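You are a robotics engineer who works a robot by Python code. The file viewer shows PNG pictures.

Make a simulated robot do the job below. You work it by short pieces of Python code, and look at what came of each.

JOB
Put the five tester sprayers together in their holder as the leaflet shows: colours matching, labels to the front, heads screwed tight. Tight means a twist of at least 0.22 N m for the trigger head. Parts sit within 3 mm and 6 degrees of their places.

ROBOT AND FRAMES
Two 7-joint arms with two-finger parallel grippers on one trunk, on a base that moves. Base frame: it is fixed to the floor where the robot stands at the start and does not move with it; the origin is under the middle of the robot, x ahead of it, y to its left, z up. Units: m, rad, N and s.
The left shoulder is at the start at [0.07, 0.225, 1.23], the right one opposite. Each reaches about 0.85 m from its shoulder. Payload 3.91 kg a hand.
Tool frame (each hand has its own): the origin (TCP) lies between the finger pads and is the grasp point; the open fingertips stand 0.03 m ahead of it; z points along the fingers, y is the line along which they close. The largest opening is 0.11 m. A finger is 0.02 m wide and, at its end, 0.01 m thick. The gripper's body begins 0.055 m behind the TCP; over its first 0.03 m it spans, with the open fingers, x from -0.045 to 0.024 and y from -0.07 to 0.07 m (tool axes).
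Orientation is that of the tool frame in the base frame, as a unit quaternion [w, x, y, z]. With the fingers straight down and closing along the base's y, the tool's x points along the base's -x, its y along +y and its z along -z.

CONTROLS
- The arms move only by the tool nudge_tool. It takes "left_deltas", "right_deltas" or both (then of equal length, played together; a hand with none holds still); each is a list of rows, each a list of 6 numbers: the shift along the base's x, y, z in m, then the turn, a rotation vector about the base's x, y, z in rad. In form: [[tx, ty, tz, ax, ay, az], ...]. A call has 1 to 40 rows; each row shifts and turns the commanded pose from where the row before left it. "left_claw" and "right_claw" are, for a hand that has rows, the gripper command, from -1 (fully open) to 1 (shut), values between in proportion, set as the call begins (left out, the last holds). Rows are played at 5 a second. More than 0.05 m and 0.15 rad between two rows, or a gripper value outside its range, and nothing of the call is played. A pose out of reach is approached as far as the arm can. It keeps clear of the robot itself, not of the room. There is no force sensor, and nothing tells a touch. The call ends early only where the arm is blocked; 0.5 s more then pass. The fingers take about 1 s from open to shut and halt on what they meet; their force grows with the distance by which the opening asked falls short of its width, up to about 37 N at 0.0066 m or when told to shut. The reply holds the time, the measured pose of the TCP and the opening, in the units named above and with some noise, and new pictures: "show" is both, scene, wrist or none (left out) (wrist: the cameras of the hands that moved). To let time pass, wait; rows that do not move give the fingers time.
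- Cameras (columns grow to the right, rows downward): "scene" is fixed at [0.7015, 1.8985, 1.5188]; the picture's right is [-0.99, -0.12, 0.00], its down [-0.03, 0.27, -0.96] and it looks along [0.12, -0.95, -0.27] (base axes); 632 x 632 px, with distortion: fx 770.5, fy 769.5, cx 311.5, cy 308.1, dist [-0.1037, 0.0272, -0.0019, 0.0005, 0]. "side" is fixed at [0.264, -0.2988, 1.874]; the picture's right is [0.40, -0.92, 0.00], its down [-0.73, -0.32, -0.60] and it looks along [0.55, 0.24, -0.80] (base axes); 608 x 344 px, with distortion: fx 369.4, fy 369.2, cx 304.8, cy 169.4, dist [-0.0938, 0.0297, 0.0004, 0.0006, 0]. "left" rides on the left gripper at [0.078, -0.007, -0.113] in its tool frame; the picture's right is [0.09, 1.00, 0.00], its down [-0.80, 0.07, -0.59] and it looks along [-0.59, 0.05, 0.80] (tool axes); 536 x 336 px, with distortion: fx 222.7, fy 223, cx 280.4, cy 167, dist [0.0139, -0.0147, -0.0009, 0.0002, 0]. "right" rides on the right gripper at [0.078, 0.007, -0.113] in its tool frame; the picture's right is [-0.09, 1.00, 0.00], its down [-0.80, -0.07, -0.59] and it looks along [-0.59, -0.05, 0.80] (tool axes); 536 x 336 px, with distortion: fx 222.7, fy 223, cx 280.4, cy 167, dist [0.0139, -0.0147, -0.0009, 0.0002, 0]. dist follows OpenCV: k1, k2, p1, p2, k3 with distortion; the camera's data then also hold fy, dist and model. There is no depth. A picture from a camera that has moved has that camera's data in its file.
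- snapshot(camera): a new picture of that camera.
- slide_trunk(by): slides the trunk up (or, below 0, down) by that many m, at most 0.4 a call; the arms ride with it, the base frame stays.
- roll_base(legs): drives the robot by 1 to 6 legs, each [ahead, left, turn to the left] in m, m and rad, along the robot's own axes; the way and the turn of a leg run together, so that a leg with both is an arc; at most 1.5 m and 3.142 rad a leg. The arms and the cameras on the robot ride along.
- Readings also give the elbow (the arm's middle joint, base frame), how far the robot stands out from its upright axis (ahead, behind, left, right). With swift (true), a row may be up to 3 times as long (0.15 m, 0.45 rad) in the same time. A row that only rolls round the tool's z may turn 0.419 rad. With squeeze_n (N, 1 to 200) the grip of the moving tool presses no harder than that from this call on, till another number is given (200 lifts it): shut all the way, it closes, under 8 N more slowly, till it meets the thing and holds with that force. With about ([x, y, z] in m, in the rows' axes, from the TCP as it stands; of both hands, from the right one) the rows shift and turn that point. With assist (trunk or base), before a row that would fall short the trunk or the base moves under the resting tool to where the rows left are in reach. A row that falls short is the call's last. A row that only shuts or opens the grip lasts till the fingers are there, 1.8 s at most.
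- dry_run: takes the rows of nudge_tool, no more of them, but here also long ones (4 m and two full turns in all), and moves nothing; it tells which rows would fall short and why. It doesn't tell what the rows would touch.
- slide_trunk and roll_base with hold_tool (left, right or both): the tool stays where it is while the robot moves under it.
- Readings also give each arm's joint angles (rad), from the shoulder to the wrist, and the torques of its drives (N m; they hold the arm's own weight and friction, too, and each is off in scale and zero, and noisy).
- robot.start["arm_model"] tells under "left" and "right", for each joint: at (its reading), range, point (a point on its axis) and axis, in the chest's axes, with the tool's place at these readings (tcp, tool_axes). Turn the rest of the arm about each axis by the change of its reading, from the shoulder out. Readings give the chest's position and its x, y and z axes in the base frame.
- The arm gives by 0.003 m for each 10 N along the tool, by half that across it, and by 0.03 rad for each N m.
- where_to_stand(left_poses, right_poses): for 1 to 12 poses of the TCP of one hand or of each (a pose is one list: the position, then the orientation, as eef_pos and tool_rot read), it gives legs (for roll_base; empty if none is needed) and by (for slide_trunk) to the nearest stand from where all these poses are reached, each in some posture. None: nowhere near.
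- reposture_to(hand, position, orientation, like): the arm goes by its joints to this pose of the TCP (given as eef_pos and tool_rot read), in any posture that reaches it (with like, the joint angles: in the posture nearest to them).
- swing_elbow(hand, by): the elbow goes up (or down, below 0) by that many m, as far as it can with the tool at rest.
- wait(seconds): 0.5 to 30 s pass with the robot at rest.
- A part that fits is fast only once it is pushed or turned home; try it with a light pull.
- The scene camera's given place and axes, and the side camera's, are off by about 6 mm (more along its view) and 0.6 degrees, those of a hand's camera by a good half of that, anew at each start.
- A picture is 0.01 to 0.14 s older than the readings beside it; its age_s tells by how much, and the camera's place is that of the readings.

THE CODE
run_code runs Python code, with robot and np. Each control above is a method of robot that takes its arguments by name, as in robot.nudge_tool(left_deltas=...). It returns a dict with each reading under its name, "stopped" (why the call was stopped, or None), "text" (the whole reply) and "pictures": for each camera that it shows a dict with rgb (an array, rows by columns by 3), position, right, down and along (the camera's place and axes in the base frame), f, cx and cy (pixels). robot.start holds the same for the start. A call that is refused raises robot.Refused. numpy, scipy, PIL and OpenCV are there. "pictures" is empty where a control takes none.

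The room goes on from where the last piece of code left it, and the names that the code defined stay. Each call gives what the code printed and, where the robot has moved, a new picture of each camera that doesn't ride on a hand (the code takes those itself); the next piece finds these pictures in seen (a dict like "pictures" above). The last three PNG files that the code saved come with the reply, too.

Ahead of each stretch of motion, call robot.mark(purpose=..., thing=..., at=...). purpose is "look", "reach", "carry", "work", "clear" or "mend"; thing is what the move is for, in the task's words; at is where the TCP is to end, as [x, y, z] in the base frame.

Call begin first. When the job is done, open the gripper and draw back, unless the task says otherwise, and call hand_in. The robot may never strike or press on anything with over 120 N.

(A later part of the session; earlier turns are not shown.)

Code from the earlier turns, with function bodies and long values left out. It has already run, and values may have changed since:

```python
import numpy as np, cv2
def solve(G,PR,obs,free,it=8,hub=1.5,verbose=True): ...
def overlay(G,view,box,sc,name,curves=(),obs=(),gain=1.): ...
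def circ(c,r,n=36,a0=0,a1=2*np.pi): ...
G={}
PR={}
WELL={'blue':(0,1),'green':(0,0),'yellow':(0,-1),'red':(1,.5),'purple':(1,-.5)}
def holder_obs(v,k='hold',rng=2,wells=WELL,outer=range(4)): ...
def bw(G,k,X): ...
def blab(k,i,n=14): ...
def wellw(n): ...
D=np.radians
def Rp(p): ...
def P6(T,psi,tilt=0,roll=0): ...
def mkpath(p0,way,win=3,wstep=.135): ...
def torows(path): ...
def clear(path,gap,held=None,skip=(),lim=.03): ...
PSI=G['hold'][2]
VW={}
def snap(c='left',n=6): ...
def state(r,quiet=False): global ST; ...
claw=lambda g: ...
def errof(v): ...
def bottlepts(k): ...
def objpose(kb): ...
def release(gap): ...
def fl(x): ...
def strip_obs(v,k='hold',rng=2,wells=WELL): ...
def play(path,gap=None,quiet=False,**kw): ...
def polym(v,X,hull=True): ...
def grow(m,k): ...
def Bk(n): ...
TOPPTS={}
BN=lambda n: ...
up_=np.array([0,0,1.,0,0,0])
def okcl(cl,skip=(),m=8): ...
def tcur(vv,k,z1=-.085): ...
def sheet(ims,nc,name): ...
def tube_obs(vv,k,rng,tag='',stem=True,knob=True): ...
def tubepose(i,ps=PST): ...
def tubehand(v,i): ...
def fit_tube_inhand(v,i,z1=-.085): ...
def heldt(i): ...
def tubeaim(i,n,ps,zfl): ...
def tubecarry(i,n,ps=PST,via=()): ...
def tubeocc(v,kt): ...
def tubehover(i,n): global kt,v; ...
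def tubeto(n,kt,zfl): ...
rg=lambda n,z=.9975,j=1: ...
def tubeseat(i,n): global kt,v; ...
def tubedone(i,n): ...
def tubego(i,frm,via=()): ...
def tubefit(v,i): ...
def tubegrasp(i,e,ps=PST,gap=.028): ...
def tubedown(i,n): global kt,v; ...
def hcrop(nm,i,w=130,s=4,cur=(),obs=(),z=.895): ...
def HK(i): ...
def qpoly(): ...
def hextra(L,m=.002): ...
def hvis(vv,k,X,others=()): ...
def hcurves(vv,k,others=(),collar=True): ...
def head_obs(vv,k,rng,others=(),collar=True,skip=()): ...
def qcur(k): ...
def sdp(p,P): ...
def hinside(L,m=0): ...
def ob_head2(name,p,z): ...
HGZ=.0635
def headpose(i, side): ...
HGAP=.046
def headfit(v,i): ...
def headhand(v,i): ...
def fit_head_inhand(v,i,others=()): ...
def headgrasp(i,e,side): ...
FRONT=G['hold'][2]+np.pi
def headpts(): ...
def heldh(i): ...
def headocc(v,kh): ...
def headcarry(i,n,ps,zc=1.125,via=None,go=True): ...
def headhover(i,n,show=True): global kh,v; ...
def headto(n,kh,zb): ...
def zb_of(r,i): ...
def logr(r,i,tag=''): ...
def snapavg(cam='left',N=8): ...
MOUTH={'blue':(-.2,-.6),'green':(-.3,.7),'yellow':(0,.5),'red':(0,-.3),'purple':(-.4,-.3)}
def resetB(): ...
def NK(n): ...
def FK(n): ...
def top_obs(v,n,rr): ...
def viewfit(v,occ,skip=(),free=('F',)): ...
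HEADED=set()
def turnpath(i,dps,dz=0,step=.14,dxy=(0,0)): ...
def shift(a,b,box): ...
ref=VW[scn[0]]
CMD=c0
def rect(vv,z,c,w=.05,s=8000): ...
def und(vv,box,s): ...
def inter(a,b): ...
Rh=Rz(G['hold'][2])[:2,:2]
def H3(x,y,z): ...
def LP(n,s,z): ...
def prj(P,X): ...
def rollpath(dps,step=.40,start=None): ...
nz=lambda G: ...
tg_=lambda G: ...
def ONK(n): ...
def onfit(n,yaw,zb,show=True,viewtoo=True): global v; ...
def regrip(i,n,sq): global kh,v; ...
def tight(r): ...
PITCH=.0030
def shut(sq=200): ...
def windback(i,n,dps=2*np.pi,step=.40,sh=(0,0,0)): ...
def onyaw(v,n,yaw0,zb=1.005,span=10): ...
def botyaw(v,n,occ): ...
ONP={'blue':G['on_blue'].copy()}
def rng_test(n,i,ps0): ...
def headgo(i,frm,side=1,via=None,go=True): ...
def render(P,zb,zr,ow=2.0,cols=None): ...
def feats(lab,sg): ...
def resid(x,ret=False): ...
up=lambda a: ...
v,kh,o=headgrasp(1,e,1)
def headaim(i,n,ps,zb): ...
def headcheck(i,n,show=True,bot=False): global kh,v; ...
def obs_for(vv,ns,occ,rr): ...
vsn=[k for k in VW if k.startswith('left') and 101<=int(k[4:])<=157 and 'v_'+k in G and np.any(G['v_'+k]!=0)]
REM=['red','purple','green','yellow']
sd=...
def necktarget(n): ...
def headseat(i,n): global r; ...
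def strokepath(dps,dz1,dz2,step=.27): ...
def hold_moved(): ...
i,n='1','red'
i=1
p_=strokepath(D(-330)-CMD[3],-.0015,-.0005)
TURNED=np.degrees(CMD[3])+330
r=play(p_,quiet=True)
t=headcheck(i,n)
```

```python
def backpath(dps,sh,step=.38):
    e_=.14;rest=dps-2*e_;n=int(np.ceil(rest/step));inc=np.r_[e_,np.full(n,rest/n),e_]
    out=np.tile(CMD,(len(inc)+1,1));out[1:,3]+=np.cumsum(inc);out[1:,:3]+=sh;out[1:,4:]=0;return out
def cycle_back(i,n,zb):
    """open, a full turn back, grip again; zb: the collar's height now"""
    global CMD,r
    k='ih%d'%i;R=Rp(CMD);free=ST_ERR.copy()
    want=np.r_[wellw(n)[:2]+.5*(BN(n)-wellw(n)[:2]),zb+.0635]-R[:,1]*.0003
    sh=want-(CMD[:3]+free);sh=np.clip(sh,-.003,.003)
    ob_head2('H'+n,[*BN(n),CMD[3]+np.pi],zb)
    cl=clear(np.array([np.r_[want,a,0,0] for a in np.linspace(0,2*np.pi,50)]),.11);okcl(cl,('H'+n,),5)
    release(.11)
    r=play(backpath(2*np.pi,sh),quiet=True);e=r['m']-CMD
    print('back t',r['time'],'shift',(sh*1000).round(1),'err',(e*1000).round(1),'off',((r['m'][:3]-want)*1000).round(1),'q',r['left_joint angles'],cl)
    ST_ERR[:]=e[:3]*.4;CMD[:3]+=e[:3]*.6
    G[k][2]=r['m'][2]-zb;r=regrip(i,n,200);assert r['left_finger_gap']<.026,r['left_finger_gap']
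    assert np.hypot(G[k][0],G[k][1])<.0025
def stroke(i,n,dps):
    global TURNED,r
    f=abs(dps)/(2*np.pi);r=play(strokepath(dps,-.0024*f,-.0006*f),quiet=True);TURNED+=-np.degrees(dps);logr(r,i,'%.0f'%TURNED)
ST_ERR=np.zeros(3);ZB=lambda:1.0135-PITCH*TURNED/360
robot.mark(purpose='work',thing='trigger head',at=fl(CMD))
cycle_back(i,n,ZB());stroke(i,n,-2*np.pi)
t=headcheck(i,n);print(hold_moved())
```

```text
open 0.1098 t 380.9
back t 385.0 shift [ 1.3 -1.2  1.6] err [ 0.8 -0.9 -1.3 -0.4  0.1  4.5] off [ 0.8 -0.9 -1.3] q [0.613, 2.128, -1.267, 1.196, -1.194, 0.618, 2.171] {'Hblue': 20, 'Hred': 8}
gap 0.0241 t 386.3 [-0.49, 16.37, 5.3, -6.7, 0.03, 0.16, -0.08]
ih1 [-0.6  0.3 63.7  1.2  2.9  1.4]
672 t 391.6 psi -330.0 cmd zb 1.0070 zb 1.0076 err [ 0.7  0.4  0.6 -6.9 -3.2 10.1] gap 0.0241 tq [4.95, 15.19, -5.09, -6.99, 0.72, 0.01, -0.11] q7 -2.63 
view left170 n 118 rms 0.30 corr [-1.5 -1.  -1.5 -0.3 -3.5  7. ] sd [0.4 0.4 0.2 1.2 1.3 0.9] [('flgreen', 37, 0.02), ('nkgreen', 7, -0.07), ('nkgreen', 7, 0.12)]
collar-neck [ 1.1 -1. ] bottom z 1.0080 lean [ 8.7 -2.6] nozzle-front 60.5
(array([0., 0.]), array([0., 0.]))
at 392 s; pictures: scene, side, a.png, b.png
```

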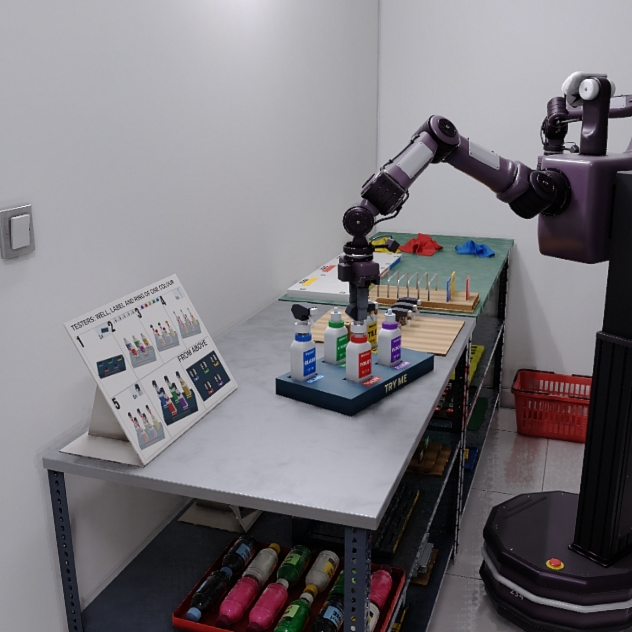

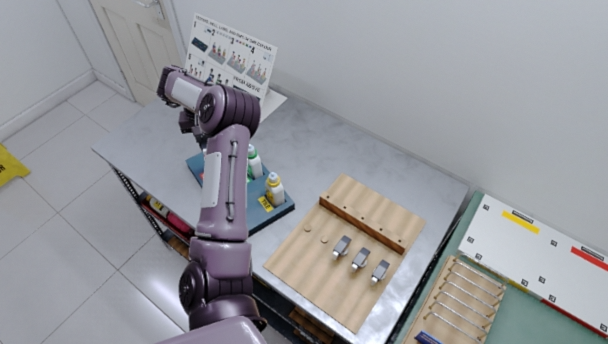

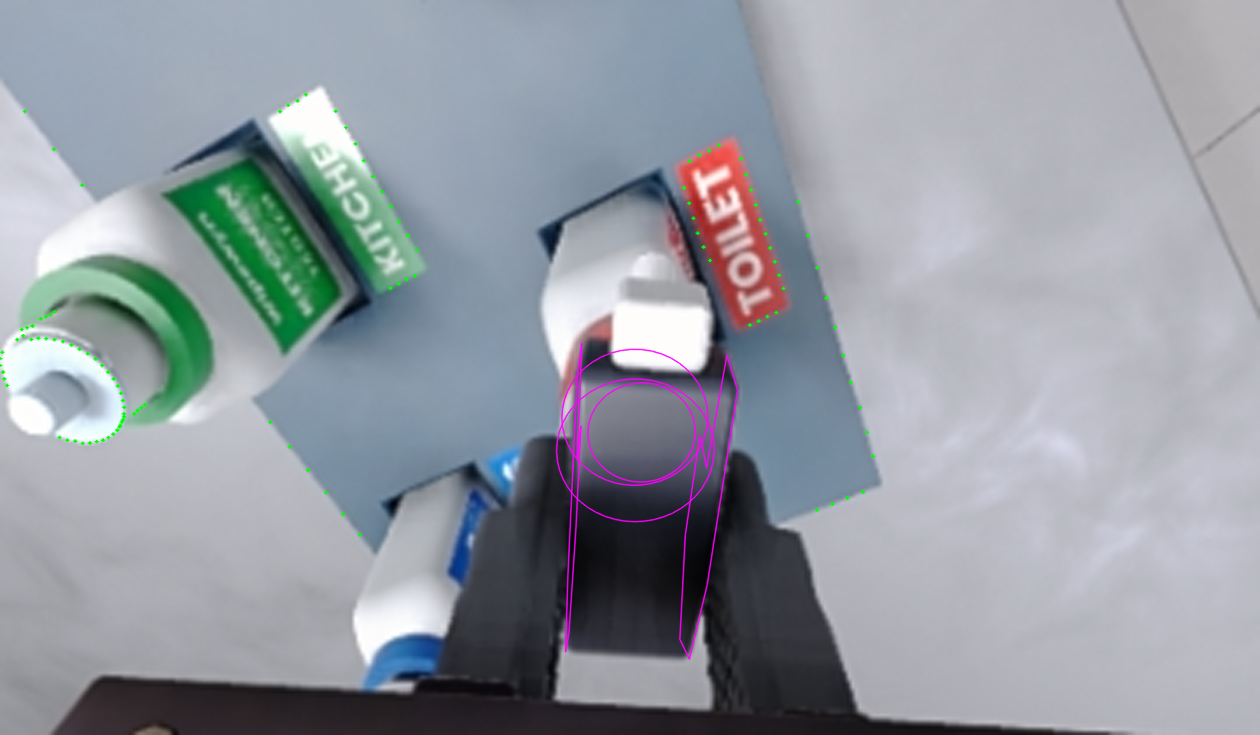

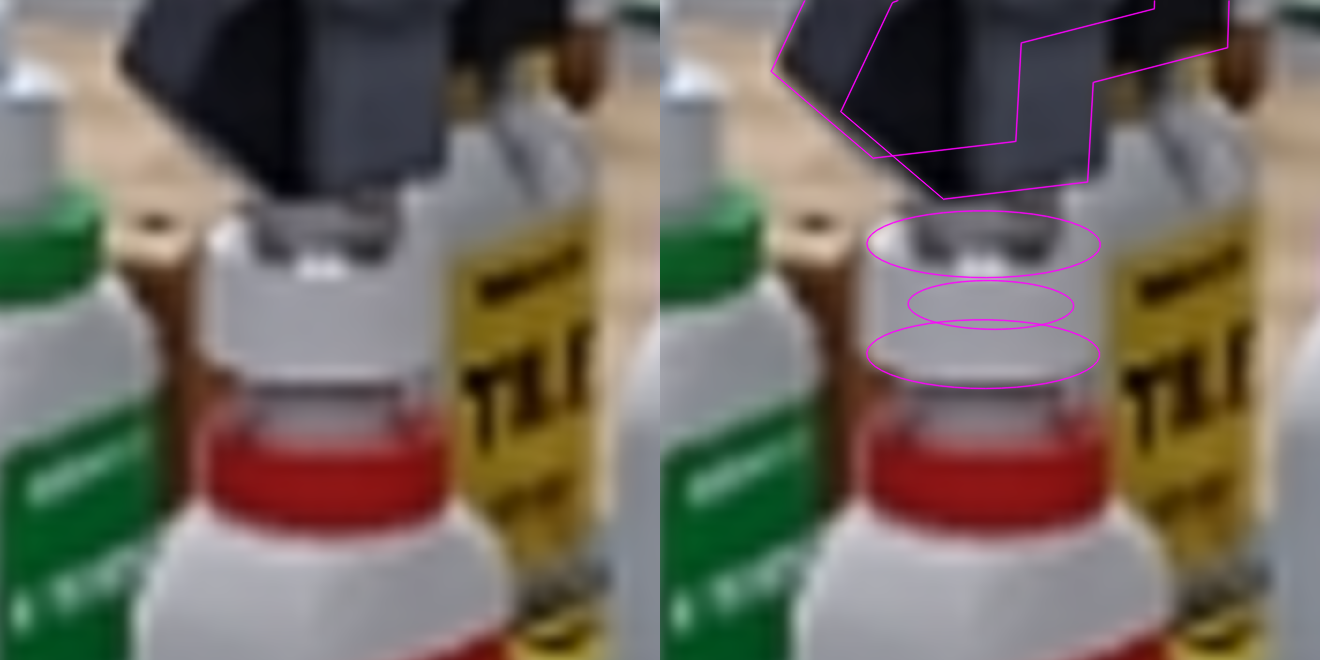

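```python
def stroke(i,n,dps,sq=16):
    global TURNED,r
    f=abs(dps)/(2*np.pi);r=play(strokepath(dps,-.0024*f,-.0006*f),quiet=True,squeeze_n=sq);TURNED+=-np.degrees(dps);logr(r,i,'%.0f'%TURNED)
robot.mark(purpose='work',thing='trigger head',at=fl(CMD))
cycle_back(i,n,ZB());stroke(i,n,-2*np.pi)
t=headcheck(i,n,False);print(hold_moved())
assert r['left_joint torques'][6]>-.2
cycle_back(i,n,ZB())
def relyaw(i,n):
    global v
    t=headcheck(i,n,False);R,_=objpose(kh);y0=np.arctan2(R[1,0],R[0,0]);oh=onyaw(v,n,y0+D(1),ZB(),3);ob=botyaw(v,n,headocc(v,ONK(n)))
    w=lambda a:np.degrees((a-FRONT+np.pi)%(2*np.pi)-np.pi);hy,by=w(G['on_'+n][2]),w(G['B_'+n][2]);print('  >> head %.1f bottle %.1f rel %.1f'%(hy,by,hy-by));return hy,by,oh+ob
def tq7(N=1):return ST['left_joint torques'][6]
r=play(turnpath(i,D(-22)-CMD[3],-.0005,.14),quiet=True,squeeze_n=25);TURNED+=52;logr(r,i);relyaw(i,n)
for k in range(8):
    r=play(turnpath(i,-D(4),0,.14),quiet=True);TURNED+=4;logr(r,i);hy,by,o=relyaw(i,n)
    if r['left_joint torques'][6]<-.38:break
overlay(G,v,(220,30,350,200),6,'a.png',qcur(ONK(n))[:2]+[blab(Bk(n),j) for j in range(4)],o);print(hold_moved())
```

```text
open 0.1099 t 392.8
back t 396.8 shift [-0.8  0.9  1.3] err [-0.6 -0.3  0.9  3.  -0.6  0.3] off [-0.9  0.1  1.4] q [0.62, 2.126, -1.274, 1.192, -1.196, 0.62, 2.168] {'Hblue': 20, 'Hred': 8}
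gap 0.0244 t 398.1 [-0.07, 17.36, 5.19, -6.22, 0.01, 0.08, -0.06]
ih1 [-1.   0.4 64.7  1.6  2.5  3.4]
1032 t 403.5 psi -330.0 cmd zb 1.0047 zb 1.0041 err [-0.1 -0.6 -0.6  3.2 -3.7  8.1] gap 0.0249 tq [3.87, 15.81, -5.33, -7.39, 0.27, -0.29, -0.07] q7 -2.628 
view left174 n 114 rms 0.23 corr [-1.4 -0.2 -1.2  0.3 -1.1  4.7] sd [0.4 0.4 0.2 1.1 1.2 0.9] [('flgreen', 34, -0.0), ('nkgreen', 6, -0.03), ('nkgreen', 6, 0.12)]
collar-neck [-0.  -0.8] bottom z 1.0048 lean [ 7.2 -2. ] nozzle-front 60.8
(array([0., 0.]), array([0., 0.]))
open 0.1099 t 404.8
back t 408.9 shift [ 0.9 -0.1 -1.4] err [-0.3 -1.2 -0.8  6.2 -1.7  2.3] off [-0.  -1.1 -1.1] q [0.602, 2.124, -1.279, 1.199, -1.169, 0.628, 2.192] {'Hblue': 20, 'Hred': 8}
gap 0.0242 t 410.2 [-0.23, 16.2, 5.93, -6.69, 0.08, 0.32, -0.07]
ih1 [-0.4  0.4 63.6  0.1 -0.5  1.1]
 t 412.0 psi -22.0 cmd zb 1.0035 zb 1.0039 err [ 0.   0.7  0.3  8.2 -1.  -2.5] gap 0.0248 tq [0.33, 19.05, 3.77, -7.16, -0.09, 0.03, -0.03] q7 1.431 
view left177 n 209 rms 0.24 corr [-0.6 -0.7 -0.1 -1.1  0.8 -0.7] sd [0.3 0.3 0.1 0.9 0.7 0.5] [('flyellow', 37, -0.04), ('nkyellow', 8, -0.03), ('nkyellow', 5, -0.08), ('flpurple', 35, 0.04), ('nkpurple', 7, 0.08), ('nkpurple', 4, 0.07)]
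collar-neck [ 0.2 -0. ] bottom z 1.0042 lean [2.1 2.5] nozzle-front 8.9
red head-neck [0.2 0.4] zb 1.0047 nozzle-front 9.6 inliers 42
red bottle yaw -7.1 shift [-1.4 -0.5] 32
  >> head 9.6 bottle -7.1 rel 16.6
 t 412.5 psi -26.0 cmd zb 1.0035 zb 1.0047 err [-0.8  0.1  1.2  9.2 -2.5 -1.9] gap 0.0248 tq [0.35, 19.05, 4.06, -7.44, 0.28, 0.13, -0.06] q7 1.375 
view left178 n 134 rms 0.47 corr [-1.6 -2.1  0.7  7.1 -7.3  5.4] sd [0.3 0.3 0.1 1.1 0.9 0.9] [('flyellow', 9, -0.38), ('flpurple', 17, 0.1), ('nkpurple', 3, -0.08), ('nkpurple', 2, 0.51)]
collar-neck [-0.8 -0.8] bottom z 1.0051 lean [-6.2  0.4] nozzle-front 5.5
red head-neck [-1.  -0.1] zb 1.0055 nozzle-front 7.1 inliers 42
red bottle yaw -7.4 shift [-1.4 -1. ] 38
  >> head 7.1 bottle -7.4 rel 14.5
 t 413.2 psi -30.0 cmd zb 1.0035 zb 1.0038 err [-0.4  0.4  0.3  7.1 -4.5 -1.5] gap 0.0248 tq [0.11, 18.27, 4.37, -8.38, 0.27, 0.17, -0.14] q7 1.318 
view left179 n 191 rms 0.21 corr [-0.5  0.1  0.5  0.   0.4  0.3] sd [0.3 0.3 0.1 0.9 0.7 0.5] [('flpurple', 34, 0.02), ('nkpurple', 7, 0.05), ('nkpurple', 6, -0.05)]
collar-neck [ 0.2 -0.4] bottom z 1.0042 lean [3.3 0.5] nozzle-front 0.8
red head-neck [ 0.4 -0.1] zb 1.0045 nozzle-front 1.3 inliers 44
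red bottle yaw -7.7 shift [-1.1 -0.3] 35
  >> head 1.3 bottle -7.7 rel 8.9
 t 413.7 psi -34.0 cmd zb 1.0035 zb 1.0037 err [-0.9  0.5  0.2  9.3  0.6  0. ] gap 0.0248 tq [0.7, 16.89, 3.83, -7.98, 0.79, 0.04, -0.28] q7 1.267 
view left180 n 195 rms 0.23 corr [-0.8  0.6  0.7 -1.8 -3.1  5.9] sd [0.3 0.3 0.1 0.9 0.7 0.5] [('flpurple', 36, 0.01), ('nkpurple', 8, 0.17), ('nkpurple', 4, -0.29)]
collar-neck [-0.  -0.2] bottom z 1.0040 lean [0.6 1.1] nozzle-front -2.6
red head-neck [-0.2  0.3] zb 1.0046 nozzle-front -1.8 inliers 43
red bottle yaw -8.1 shift [-1.2 -0.2] 39
  >> head -1.8 bottle -8.1 rel 6.3
 t 414.1 psi -38.0 cmd zb 1.0035 zb 1.0033 err [-0.9  0.7 -0.2 20.9 -3.  -1.7] gap 0.0248 tq [0.63, 19.06, 4.56, -7.53, 0.82, 0.07, -0.41] q7 1.218 
view left181 n 194 rms 0.23 corr [-1.3  0.9  0.1  2.2 -7.7 10.7] sd [0.3 0.3 0.1 1.  0.7 0.5] [('flpurple', 35, -0.0), ('nkpurple', 2, -0.74), ('nkpurple', 5, 0.15)]
collar-neck [ 0.  -0.1] bottom z 1.0040 lean [0.9 2. ] nozzle-front -5.5
red head-neck [-0.   0.4] zb 1.0045 nozzle-front -4.9 inliers 42
red bottle yaw -8.0 shift [-1.  -0.1] 39
  >> head -4.9 bottle -8.0 rel 3.0
(array([0., 0.]), array([0., 0.]))
at 414 s; pictures: scene, side, a.png
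```

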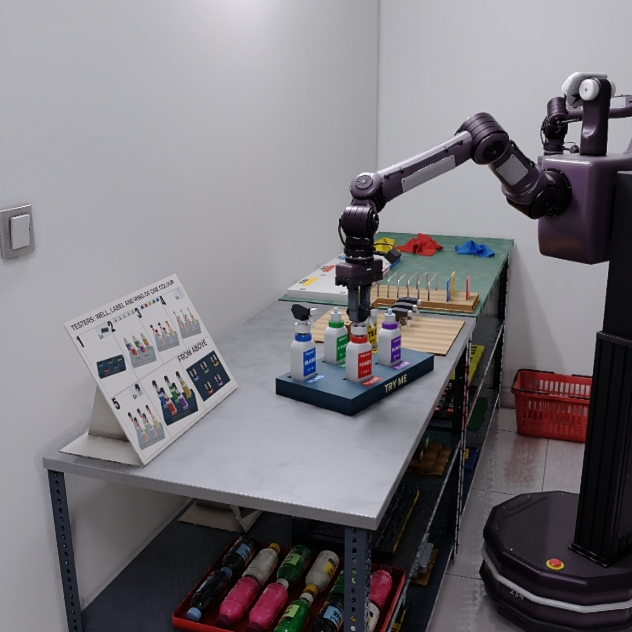

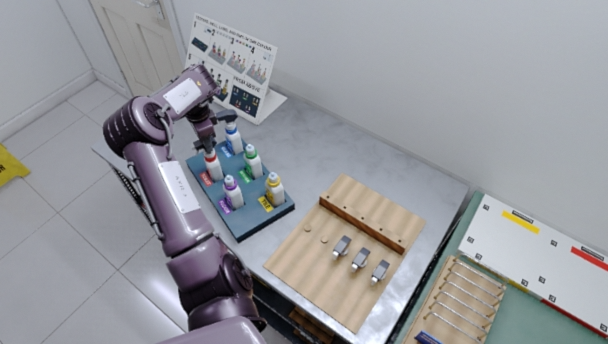

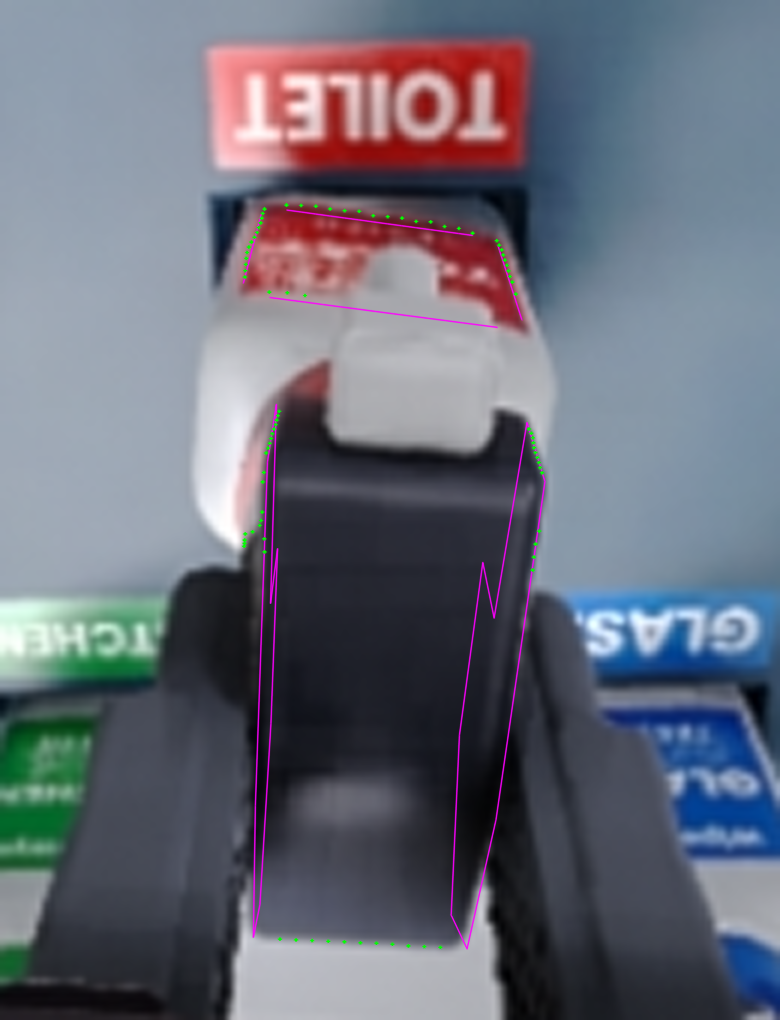

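```python
robot.mark(purpose='work',thing='trigger head',at=fl(CMD))
r=play(turnpath(i,-D(3),0,.14),quiet=True);logr(r,i);hy,by,o=relyaw(i,n)
def centre(i,n,rel):
    """turn the tight sprayer back so that bottle and head lie either side of the front"""
    global r
    want=(rel+1.2)*.6-.7      # hand's yaw from the front, deg
    c0=CMD.copy();r=play(turnpath(i,PSI+D(want)-((CMD[3]-PSI+np.pi)%(2*np.pi)-np.pi+PSI),0,.09),quiet=True);logr(r,i);return relyaw(i,n)
hy,by,o=centre(i,n,hy-by)
overlay(G,v,(220,30,350,200),6,'a.png',qcur(ONK(n))[:2]+[blab(Bk(n),j) for j in range(4)],o);print(hold_moved())
```

```text
t 414.7 psi -41.0 cmd zb 1.0035 zb 1.0036 err [-0.5  0.3  0.1 23.9 -3.4 -0.4] gap 0.0248 tq [0.83, 17.93, 3.92, -7.11, 1.1, 0.01, -0.51] q7 1.18 
view left183 n 190 rms 0.22 corr [-0.3  0.   0.2  0.  -2.4  2.2] sd [0.3 0.3 0.1 1.  0.7 0.5] [('flpurple', 35, 0.01), ('nkpurple', 7, 0.1), ('nkpurple', 4, -0.02)]
collar-neck [0.2 0. ] bottom z 1.0040 lean [ 2.  -0.5] nozzle-front -9.1
red head-neck [0.2 0.3] zb 1.0045 nozzle-front -8.2 inliers 44
red bottle yaw -8.4 shift [-1.  0.] 37
  >> head -8.2 bottle -8.4 rel 0.2
 t 415.8 psi -30.4 cmd zb 1.0035 zb 1.0038 err [ 0.6  1.2  0.2  7.5 -5.3 -0.8] gap 0.0248 tq [0.29, 18.69, 4.08, -8.63, 0.17, 0.03, -0.01] q7 1.307 
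view left184 n 190 rms 0.22 corr [-0.6 -0.  -0.9  0.5  2.4 -4.4] sd [0.3 0.3 0.1 0.9 0.7 0.5] [('flpurple', 35, -0.0), ('nkpurple', 6, 0.08), ('nkpurple', 4, -0.06)]
collar-neck [ 0.5 -0.3] bottom z 1.0040 lean [ 3.  -2.4] nozzle-front 0.1
red head-neck [ 0.6 -0.2] zb 1.0042 nozzle-front 1.0 inliers 43
red bottle yaw 0.5 shift [-1.  -0.4] 40
  >> head 1.0 bottle 0.5 rel 0.4
(array([0., 0.]), array([0., 0.]))
at 416 s; pictures: scene, side, a.png
```

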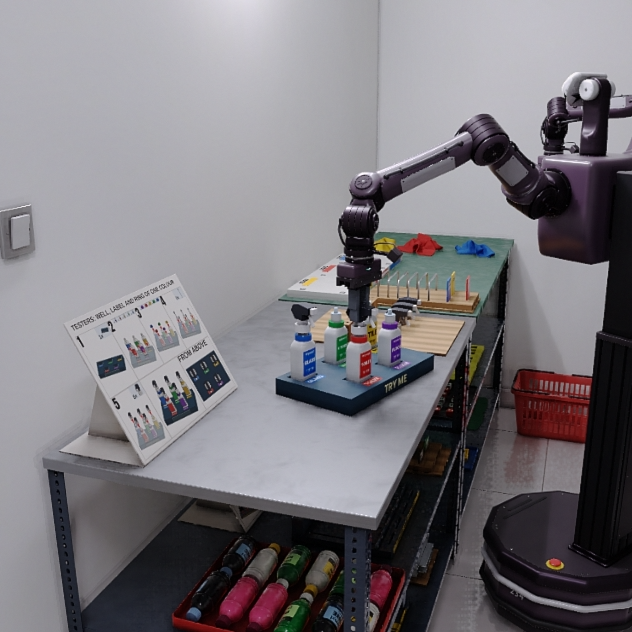

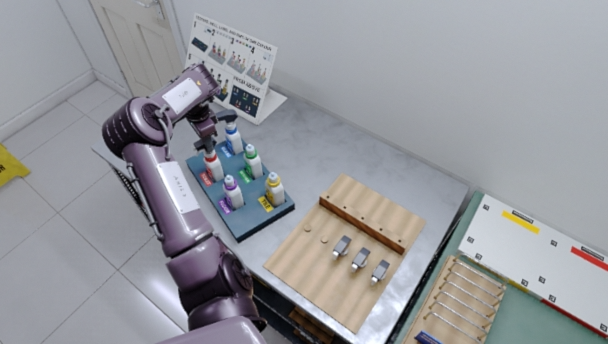

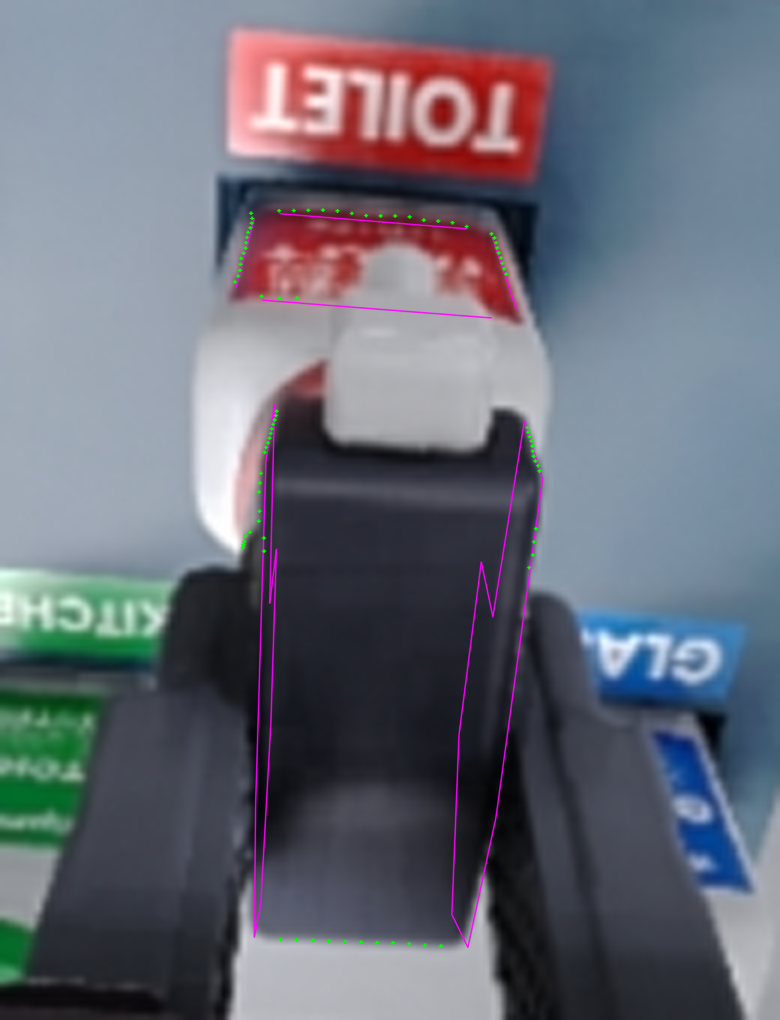

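```python
def headdone(n):
    HEADED.add(n);ONP[n]=G['on_'+n].copy();ob_head2('H'+n,G['on_'+n][:3],1.0047);TOPPTS[n]=[bw(G,ONK(n),headpts())]
headdone('red');G['on_blue'][:]=ONP['blue']
pb=ONP['blue'];g=P6([pb[0],pb[1],1.0047+HGZ],pb[2]-np.pi,0);print(np.degrees(g[3]))
hv=g+up_*.042;a=CMD+up_*.048;m=(a+hv)/2;m[2]=1.128
path=mkpath(CMD,[(a,.018),(m,.03),(hv+up_*.008,.03),(hv,.012)]);cl=clear(path,HGAP);print(len(path),cl);okcl(cl,('Hred','Bred'),9)
t=robot.dry_run(left_deltas=torows(np.vstack([path,g])))['text'];assert 'every' in t,t
robot.mark(purpose='clear',thing='trigger head',at=fl(a));r=robot.nudge_tool(left_deltas=[[0]*6],left_claw=claw(HGAP),squeeze_n=200);state(r,True)
robot.mark(purpose='mend',thing='trigger head',at=fl(g))
r=play(path,HGAP)
HEADED.discard('blue');p=onfit('blue',pb[2],1.0047);e=errof(v)
```

```text
-45.7674896106697
11 {'Bred': 11, 'Hblue': 15, 'Hred': 10}
t 418.9 rows 10 stop None gap 0.0452 err [0.3 2.1 1.1 5.7 0.3 4.2] chest z 1.2779
  q [-0.565, 1.969, -0.824, 0.538, -0.583, 1.321, 1.285] tq [5.51, 19.27, -0.97, -11.78, 0.11, 0.02, -0.04]
view left186 n 242 rms 0.20 corr [-1.2  0.3  0.8  0.8 -1.  -0.6] sd [0.3 0.3 0.2 0.9 0.8 0.5] [('flgreen', 38, 0.04), ('nkgreen', 5, -0.09), ('nkgreen', 6, -0.33), ('flyellow', 38, -0.01), ('nkyellow', 7, 0.07), ('nkyellow', 8, -0.05), ('flpurple', 26, -0.04), ('nkpurple', 8, 0.14)]
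head-neck [-1.9  0.8] zb 1.0069 nozzle-front -15.5 hand err [0.2 0.5 0.4 5.  1.  5.1] n 117
at 419 s; pictures: scene, side, a.png
```

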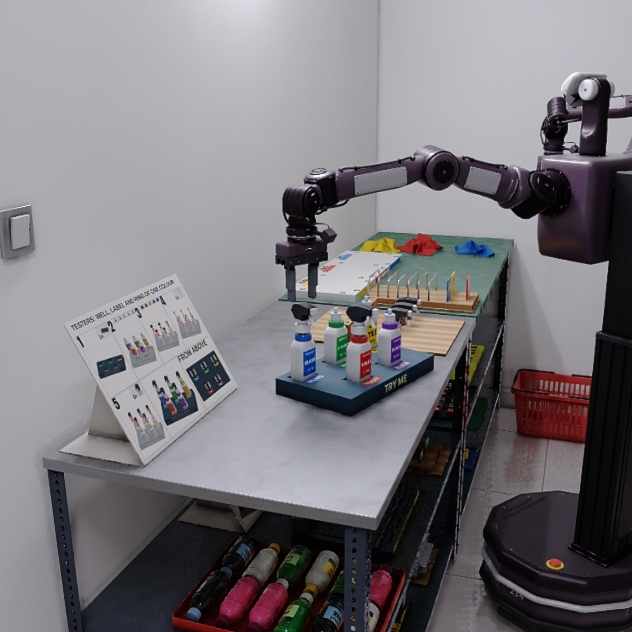

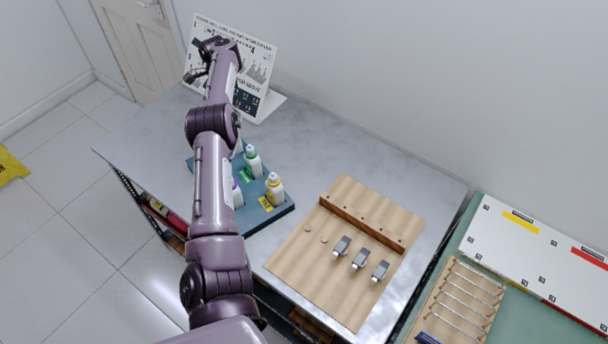

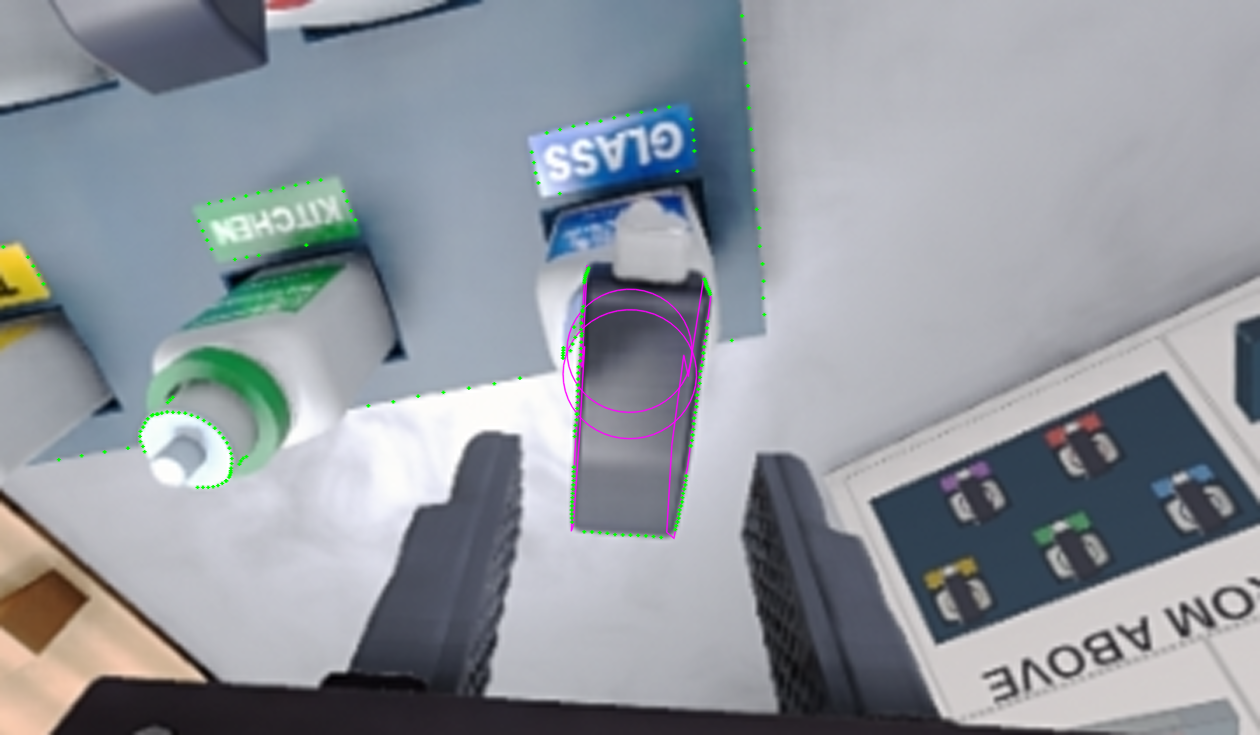

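```python
i,n=0,'blue';g=P6(np.r_[BN(n)+[-.0007,0],1.0047+HGZ],g[3],0);g[:3]-=e[:3]*.6
robot.mark(purpose='mend',thing='trigger head',at=fl(g))
r=play(mkpath(CMD,[(g+up_*.015,.016),(g,.010)]),HGAP)
G['ih0'][:]=[0,.0003,r['m'][2]-1.0047,0,0,0];r=regrip(i,n,200);assert r['left_finger_gap']<.026
c0=CMD.copy();p1=turnpath(i,D(28),0,.085);CMD=p1[-1].copy();p2=turnpath(i,D(30)-CMD[3],.0005,.149);CMD=c0
r=play(np.vstack([p1,p2[1:]]),quiet=True);TURNED=1095-75+7;logr(r,i);t=headcheck(i,n);print(hold_moved())
```

```text
t 420.4 rows 6 stop None gap 0.0452 err [ 2.4  0.6 -0.8  6.9 -0.1  4.8] chest z 1.2779
  q [-0.627, 1.918, -0.744, 0.562, -0.538, 1.241, 1.328] tq [6.61, 19.42, -1.29, -10.82, -0.06, -0.1, -0.08]
gap 0.0244 t 421.6 [6.44, 19.7, -1.17, -11.46, -0.03, -0.03, -0.1]
ih0 [ 1.8  0.5 62.9  2.5  1.5  1.8]
 t 425.2 psi 30.0 cmd zb 1.0056 zb 1.0057 err [-0.4  0.6  0.1  5.6 -0.9  2.1] gap 0.0244 tq [5.78, 16.05, -2.34, -11.2, -0.21, 0.13, -0.01] q7 2.475 
view left188 n 46 rms 0.10 corr [-0.6 -0.  -0.1  0.1  1.2  0.8] sd [0.4 0.4 0.4 1.6 1.5 1.2] []
collar-neck [-1.4  0.2] bottom z 1.0061 lean [0.3 2.7] nozzle-front 60.7
(array([0., 0.]), array([0., 0.]))
at 425 s; pictures: scene, side, a.png, b.png
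```

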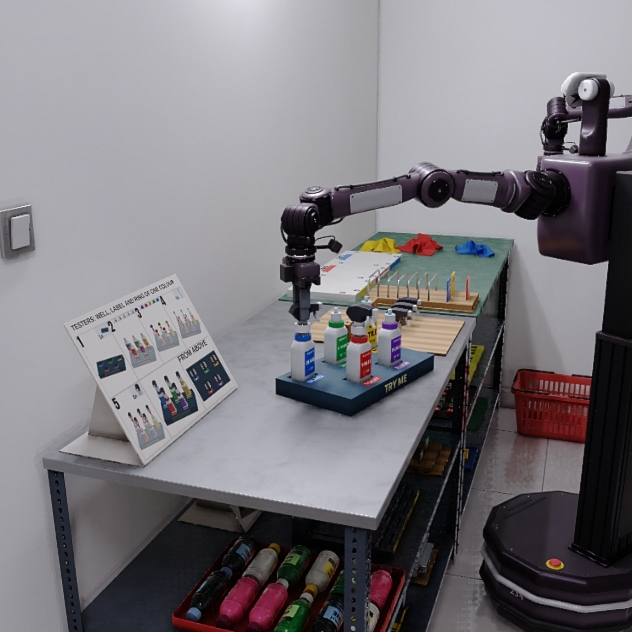

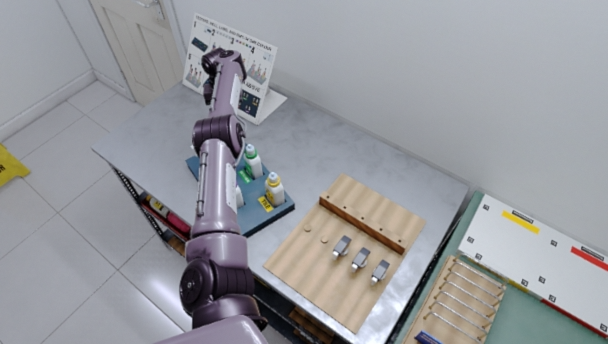

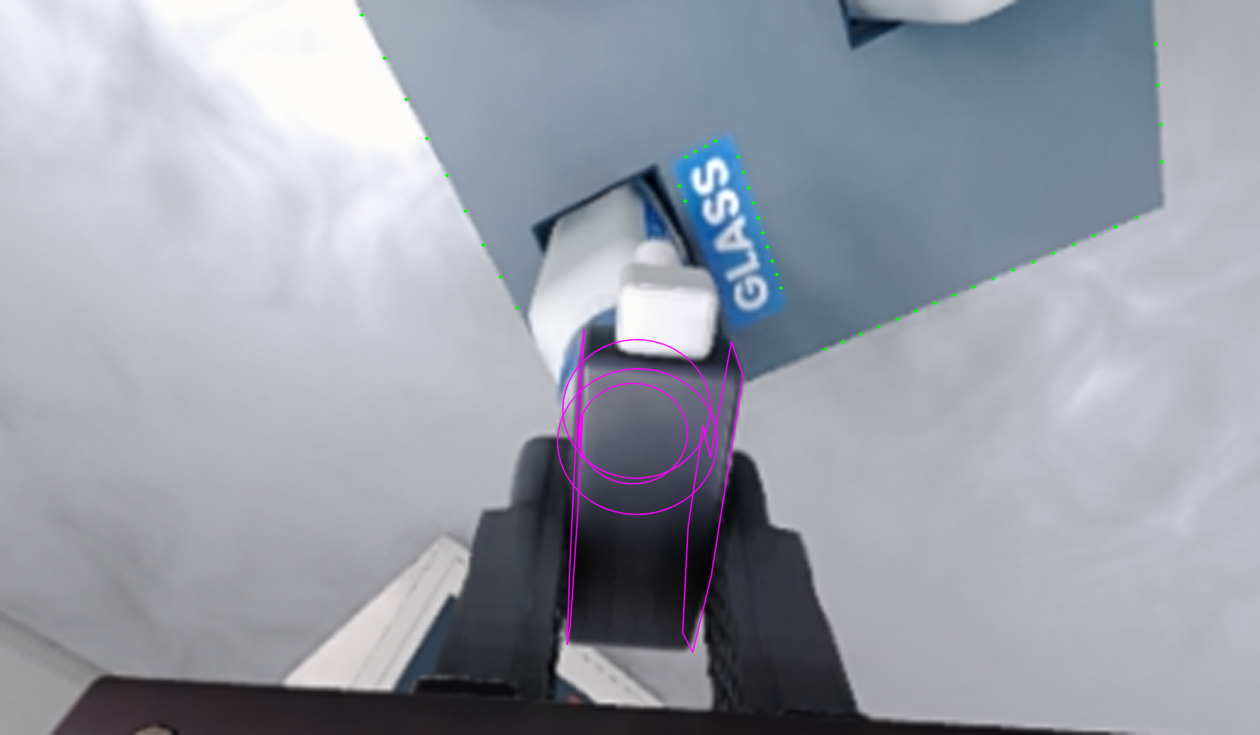

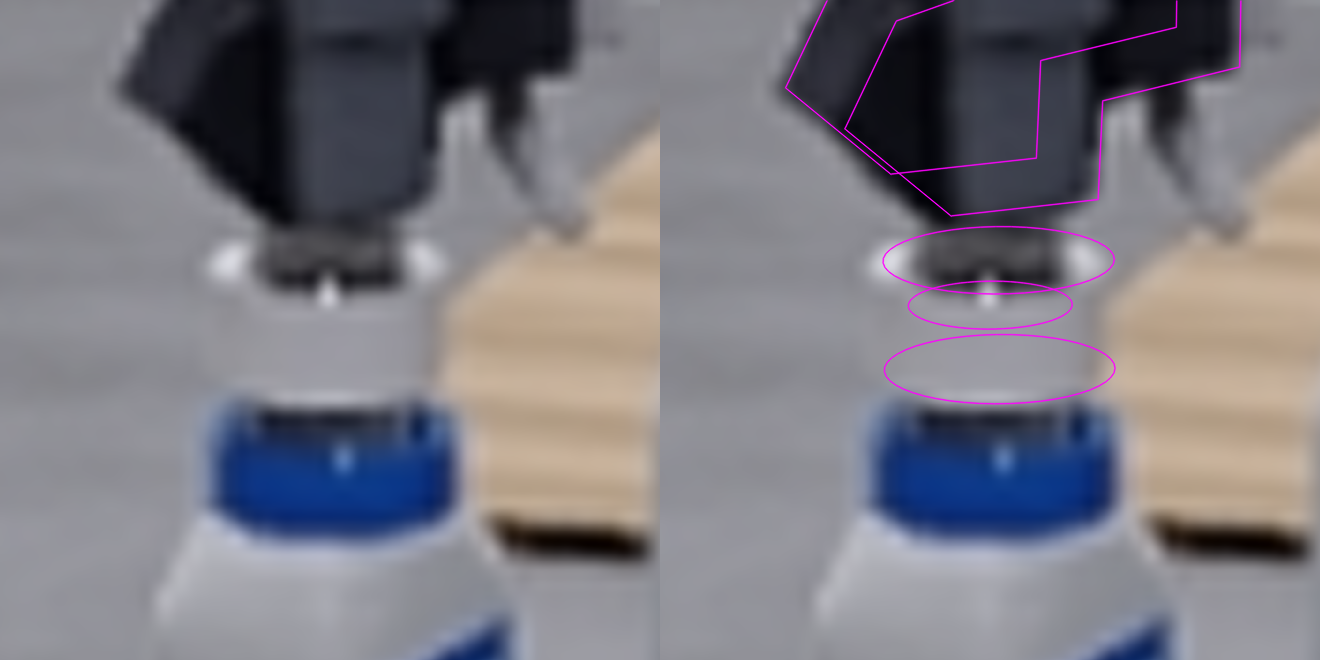

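```python
def backpath(dps,sh,step=.38):
    e_=.14;rest=abs(dps)-2*e_;n=int(np.ceil(rest/step));inc=np.r_[e_,np.full(n,rest/n),e_]*np.sign(dps)
    out=np.tile(CMD,(len(inc)+1,1));out[1:,3]+=np.cumsum(inc);out[1:,:3]+=sh;out[1:,4:]=0;return out
def cycle_back(i,n,zb,sgn=1):
    global CMD,r
    k='ih%d'%i;R=Rp(CMD)
    want=np.r_[wellw(n)[:2]+.5*(BN(n)-wellw(n)[:2]),zb+.0635]-R[:,1]*.0003
    sh=np.clip(want-(CMD[:3]+ST_ERR),-.003,.003)
    ob_head2('H'+n,[*BN(n),CMD[3]+np.pi],zb)
    cl=clear(np.array([np.r_[want,a,0,0] for a in np.linspace(0,2*np.pi,50)]),.11);okcl(cl,('H'+n,),5)
    p_=backpath(2*np.pi*sgn,sh);t=robot.dry_run(left_deltas=torows(p_))['text'];assert 'every' in t,t
    release(.11)
    r=play(p_,quiet=True);e=r['m']-CMD
    print('back t',r['time'],'shift',(sh*1000).round(1),'err',(e*1000).round(1),'off',((r['m'][:3]-want)*1000).round(1),'q',r['left_joint angles'],cl)
    assert abs(e[3])<.03 and np.abs(e[:3]).max()<.004
    ST_ERR[:]=e[:3]*.4;CMD[:3]+=e[:3]*.6
    G[k][2]=r['m'][2]-zb;r=regrip(i,n,200);assert r['left_finger_gap']<.026,r['left_finger_gap']
    assert np.hypot(G[k][0],G[k][1])<.0025
def unstroke(i,dps):
    global TURNED,r
    f=abs(dps)/(2*np.pi);r=play(strokepath(dps,.0012*f,.0016*f),quiet=True);TURNED-=np.degrees(dps);logr(r,i,'%.0f'%TURNED)
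ST_ERR[:]=0;robot.mark(purpose='mend',thing='trigger head',at=fl(CMD))
for a in(360,360,331.5):
    cycle_back(i,n,ZB(),-1);unstroke(i,D(a));print(hold_moved())
t=headcheck(i,n,True,True)
```

```text
open 0.1097 t 426.9
back t 431.5 shift [ 0.3 -1.9  0. ] err [-0.9  1.1 -1.1  4.5 -0.9  5.2] off [-0.9  1.1 -1.1] q [-0.867, 1.747, -0.855, 0.258, 0.829, 1.36, -2.44] {'Hblue': 8, 'Hred': 28}
gap 0.0245 t 432.8 [4.97, 15.65, -0.2, -12.13, -0.01, 0.03, -0.02]
ih0 [ 0.4  0.6 63.4  4.5  3.9  4.1]
667 t 438.2 psi 30.0 cmd zb 1.0072 zb 1.0077 err [1.  0.4 0.5 0.2 1.7 3.4] gap 0.0244 tq [5.9, 15.42, -1.32, -11.59, 0.12, 0.15, -0.01] q7 2.452 
(array([0., 0.]), array([0., 0.]))
open 0.1099 t 439.3
back t 443.4 shift [ 0.9 -1.1  1.3] err [-0.5  0.3  0.8  1.4 -6.1  2.1] off [-0.2 -0.1  1.2] q [-0.798, 1.758, -0.897, 0.264, 0.805, 1.388, -2.468] {'Hblue': 8, 'Hred': 29}
gap 0.0244 t 445.0 [4.33, 18.83, -0.47, -11.91, 0.09, -0.18, 0.0]
ih0 [-0.5  0.7 65.1  2.6 -2.5  1.4]
307 t 450.4 psi 30.0 cmd zb 1.0101 zb 1.0099 err [ 0.6  0.6 -0.2  2.  -4.8  8.8] gap 0.0244 tq [7.23, 14.7, -0.86, -10.36, 0.13, 0.12, -0.07] q7 2.463 
(array([0., 0.]), array([0., 0.]))
open 0.1096 t 451.8
back t 455.7 shift [ 0.2  0.1 -1. ] err [ 1.1 -0.9 -0.3 -3.7 -3.5  4.6] off [ 1.4 -1.  -0.6] q [-0.845, 1.752, -0.86, 0.255, 0.813, 1.381, -2.461] {'Hblue': 8, 'Hred': 30}
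gap 0.0242 t 457.0 [3.97, 16.52, -0.64, -10.36, 0.11, -0.13, -0.05]
ih0 [-0.3  0.6 64.1  1.2 -2.5 -1.6]
-24 t 462.1 psi 1.5 cmd zb 1.0125 zb 1.0128 err [-0.7 -0.1  0.4  3.4 -2.   4.7] gap 0.0242 tq [6.95, 16.0, -0.52, -10.62, 0.11, 0.3, -0.07] q7 1.963 
(array([0., 0.]), array([0., 0.]))
view left197 n 43 rms 0.10 corr [-1.1 -0.1 -0.5 -0.5  1.7  2.3] sd [0.5 0.5 0.4 1.6 1.6 1.2] []
collar-neck [ 1.2 -1.1] bottom z 1.0132 lean [-0.  -1.4] nozzle-front 32.4
blue bottle yaw 6.6 shift [-1.  -0.2] 14
at 462 s; pictures: scene, side, a.png, b.png
```

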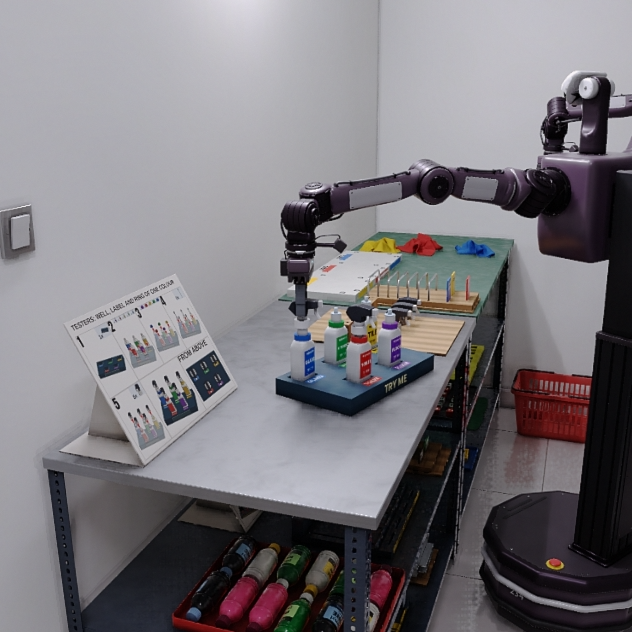

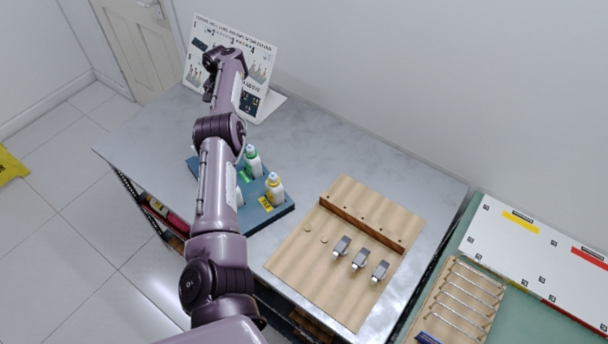

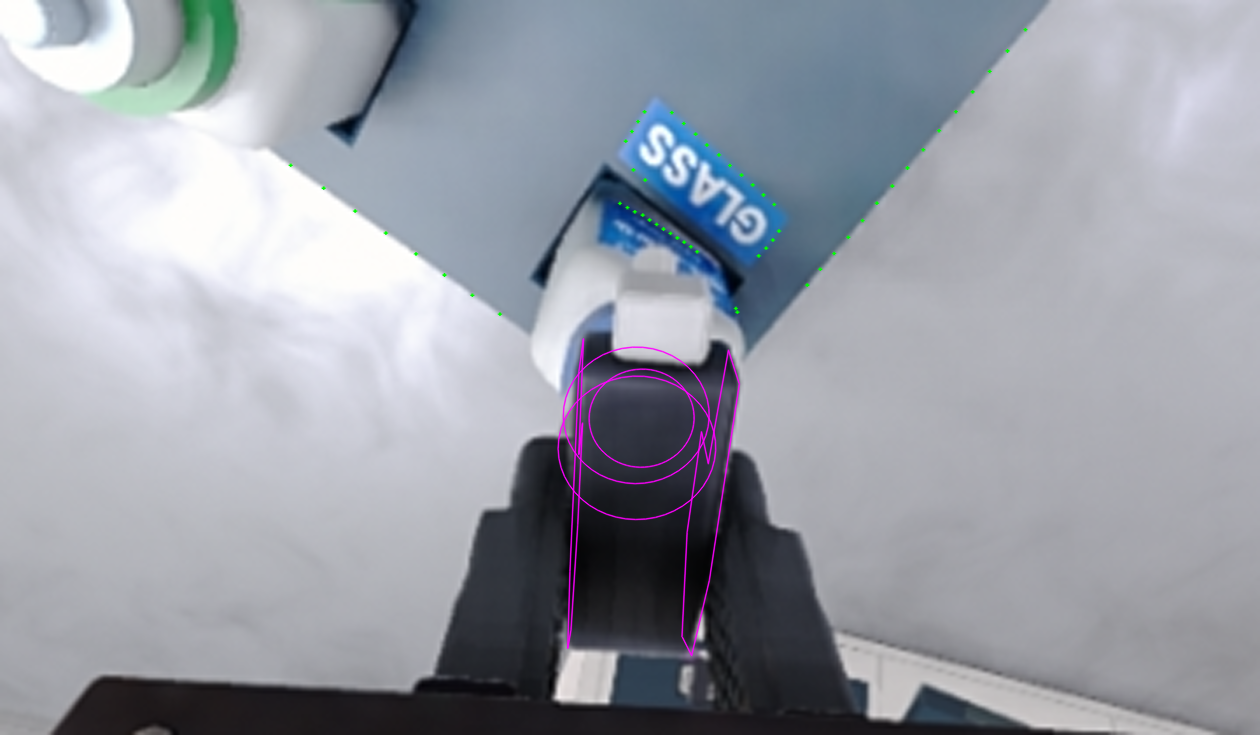

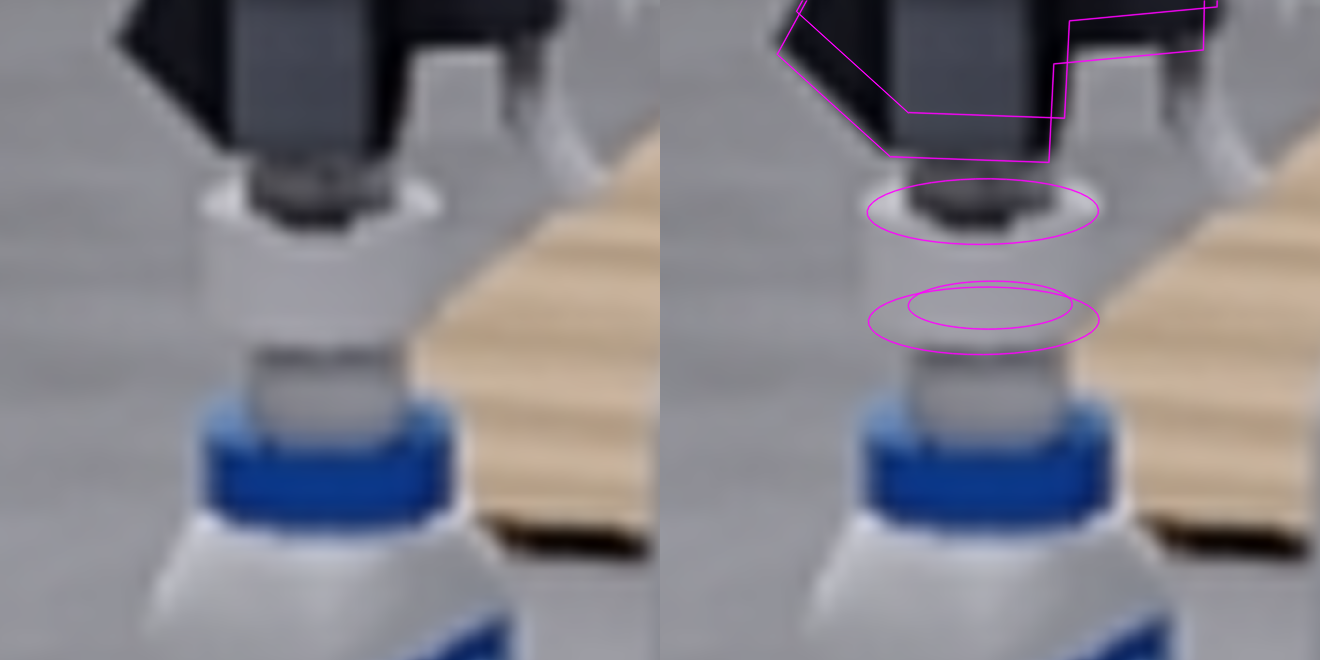

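```python
s0=VW[list(VW)[-1]];assert s0.cam=='scene';tprev=t.copy()
robot.mark(purpose='mend',thing='trigger head',at=fl(CMD+up_*.0068))
r=play(np.array([CMD,CMD+up_*.0034,CMD+up_*.0068]),quiet=True);logr(r,i)
t=headcheck(i,n,True,True);sc=VW[list(VW)[-1]]
print('head',shift(s0,sc,(288,303,318,316))/.455,'ring',shift(s0,sc,(291,333,313,344))/.455,'label',shift(s0,sc,(300,348,318,368))/.455,'shoulder vs start',shift(ref,sc,(287,340,318,353))/.455)
```

```text
t 462.7 psi 1.5 cmd zb 1.0193 zb 1.0201 err [ 0.3  0.6  0.8 -0.3  0.1  2.1] gap 0.0242 tq [5.74, 15.47, -1.56, -11.7, 0.1, 0.01, -0.04] q7 1.957 
view left199 n 46 rms 0.10 corr [-1.3 -0.8  0.2 -1.1  2.2  1.7] sd [0.5 0.5 0.4 1.6 1.6 1.2] []
collar-neck [ 1.8 -1.2] bottom z 1.0197 lean [-3.9  1.9] nozzle-front 32.1
blue bottle yaw 6.8 shift [-1.3 -0.6] 27
head [-1.0989 -6.044 ] ring [-0.2747  1.0989] label [0.     0.5495] shoulder vs start [-0.5495  0.2747]
at 463 s; pictures: scene, side, a.png, b.png
```

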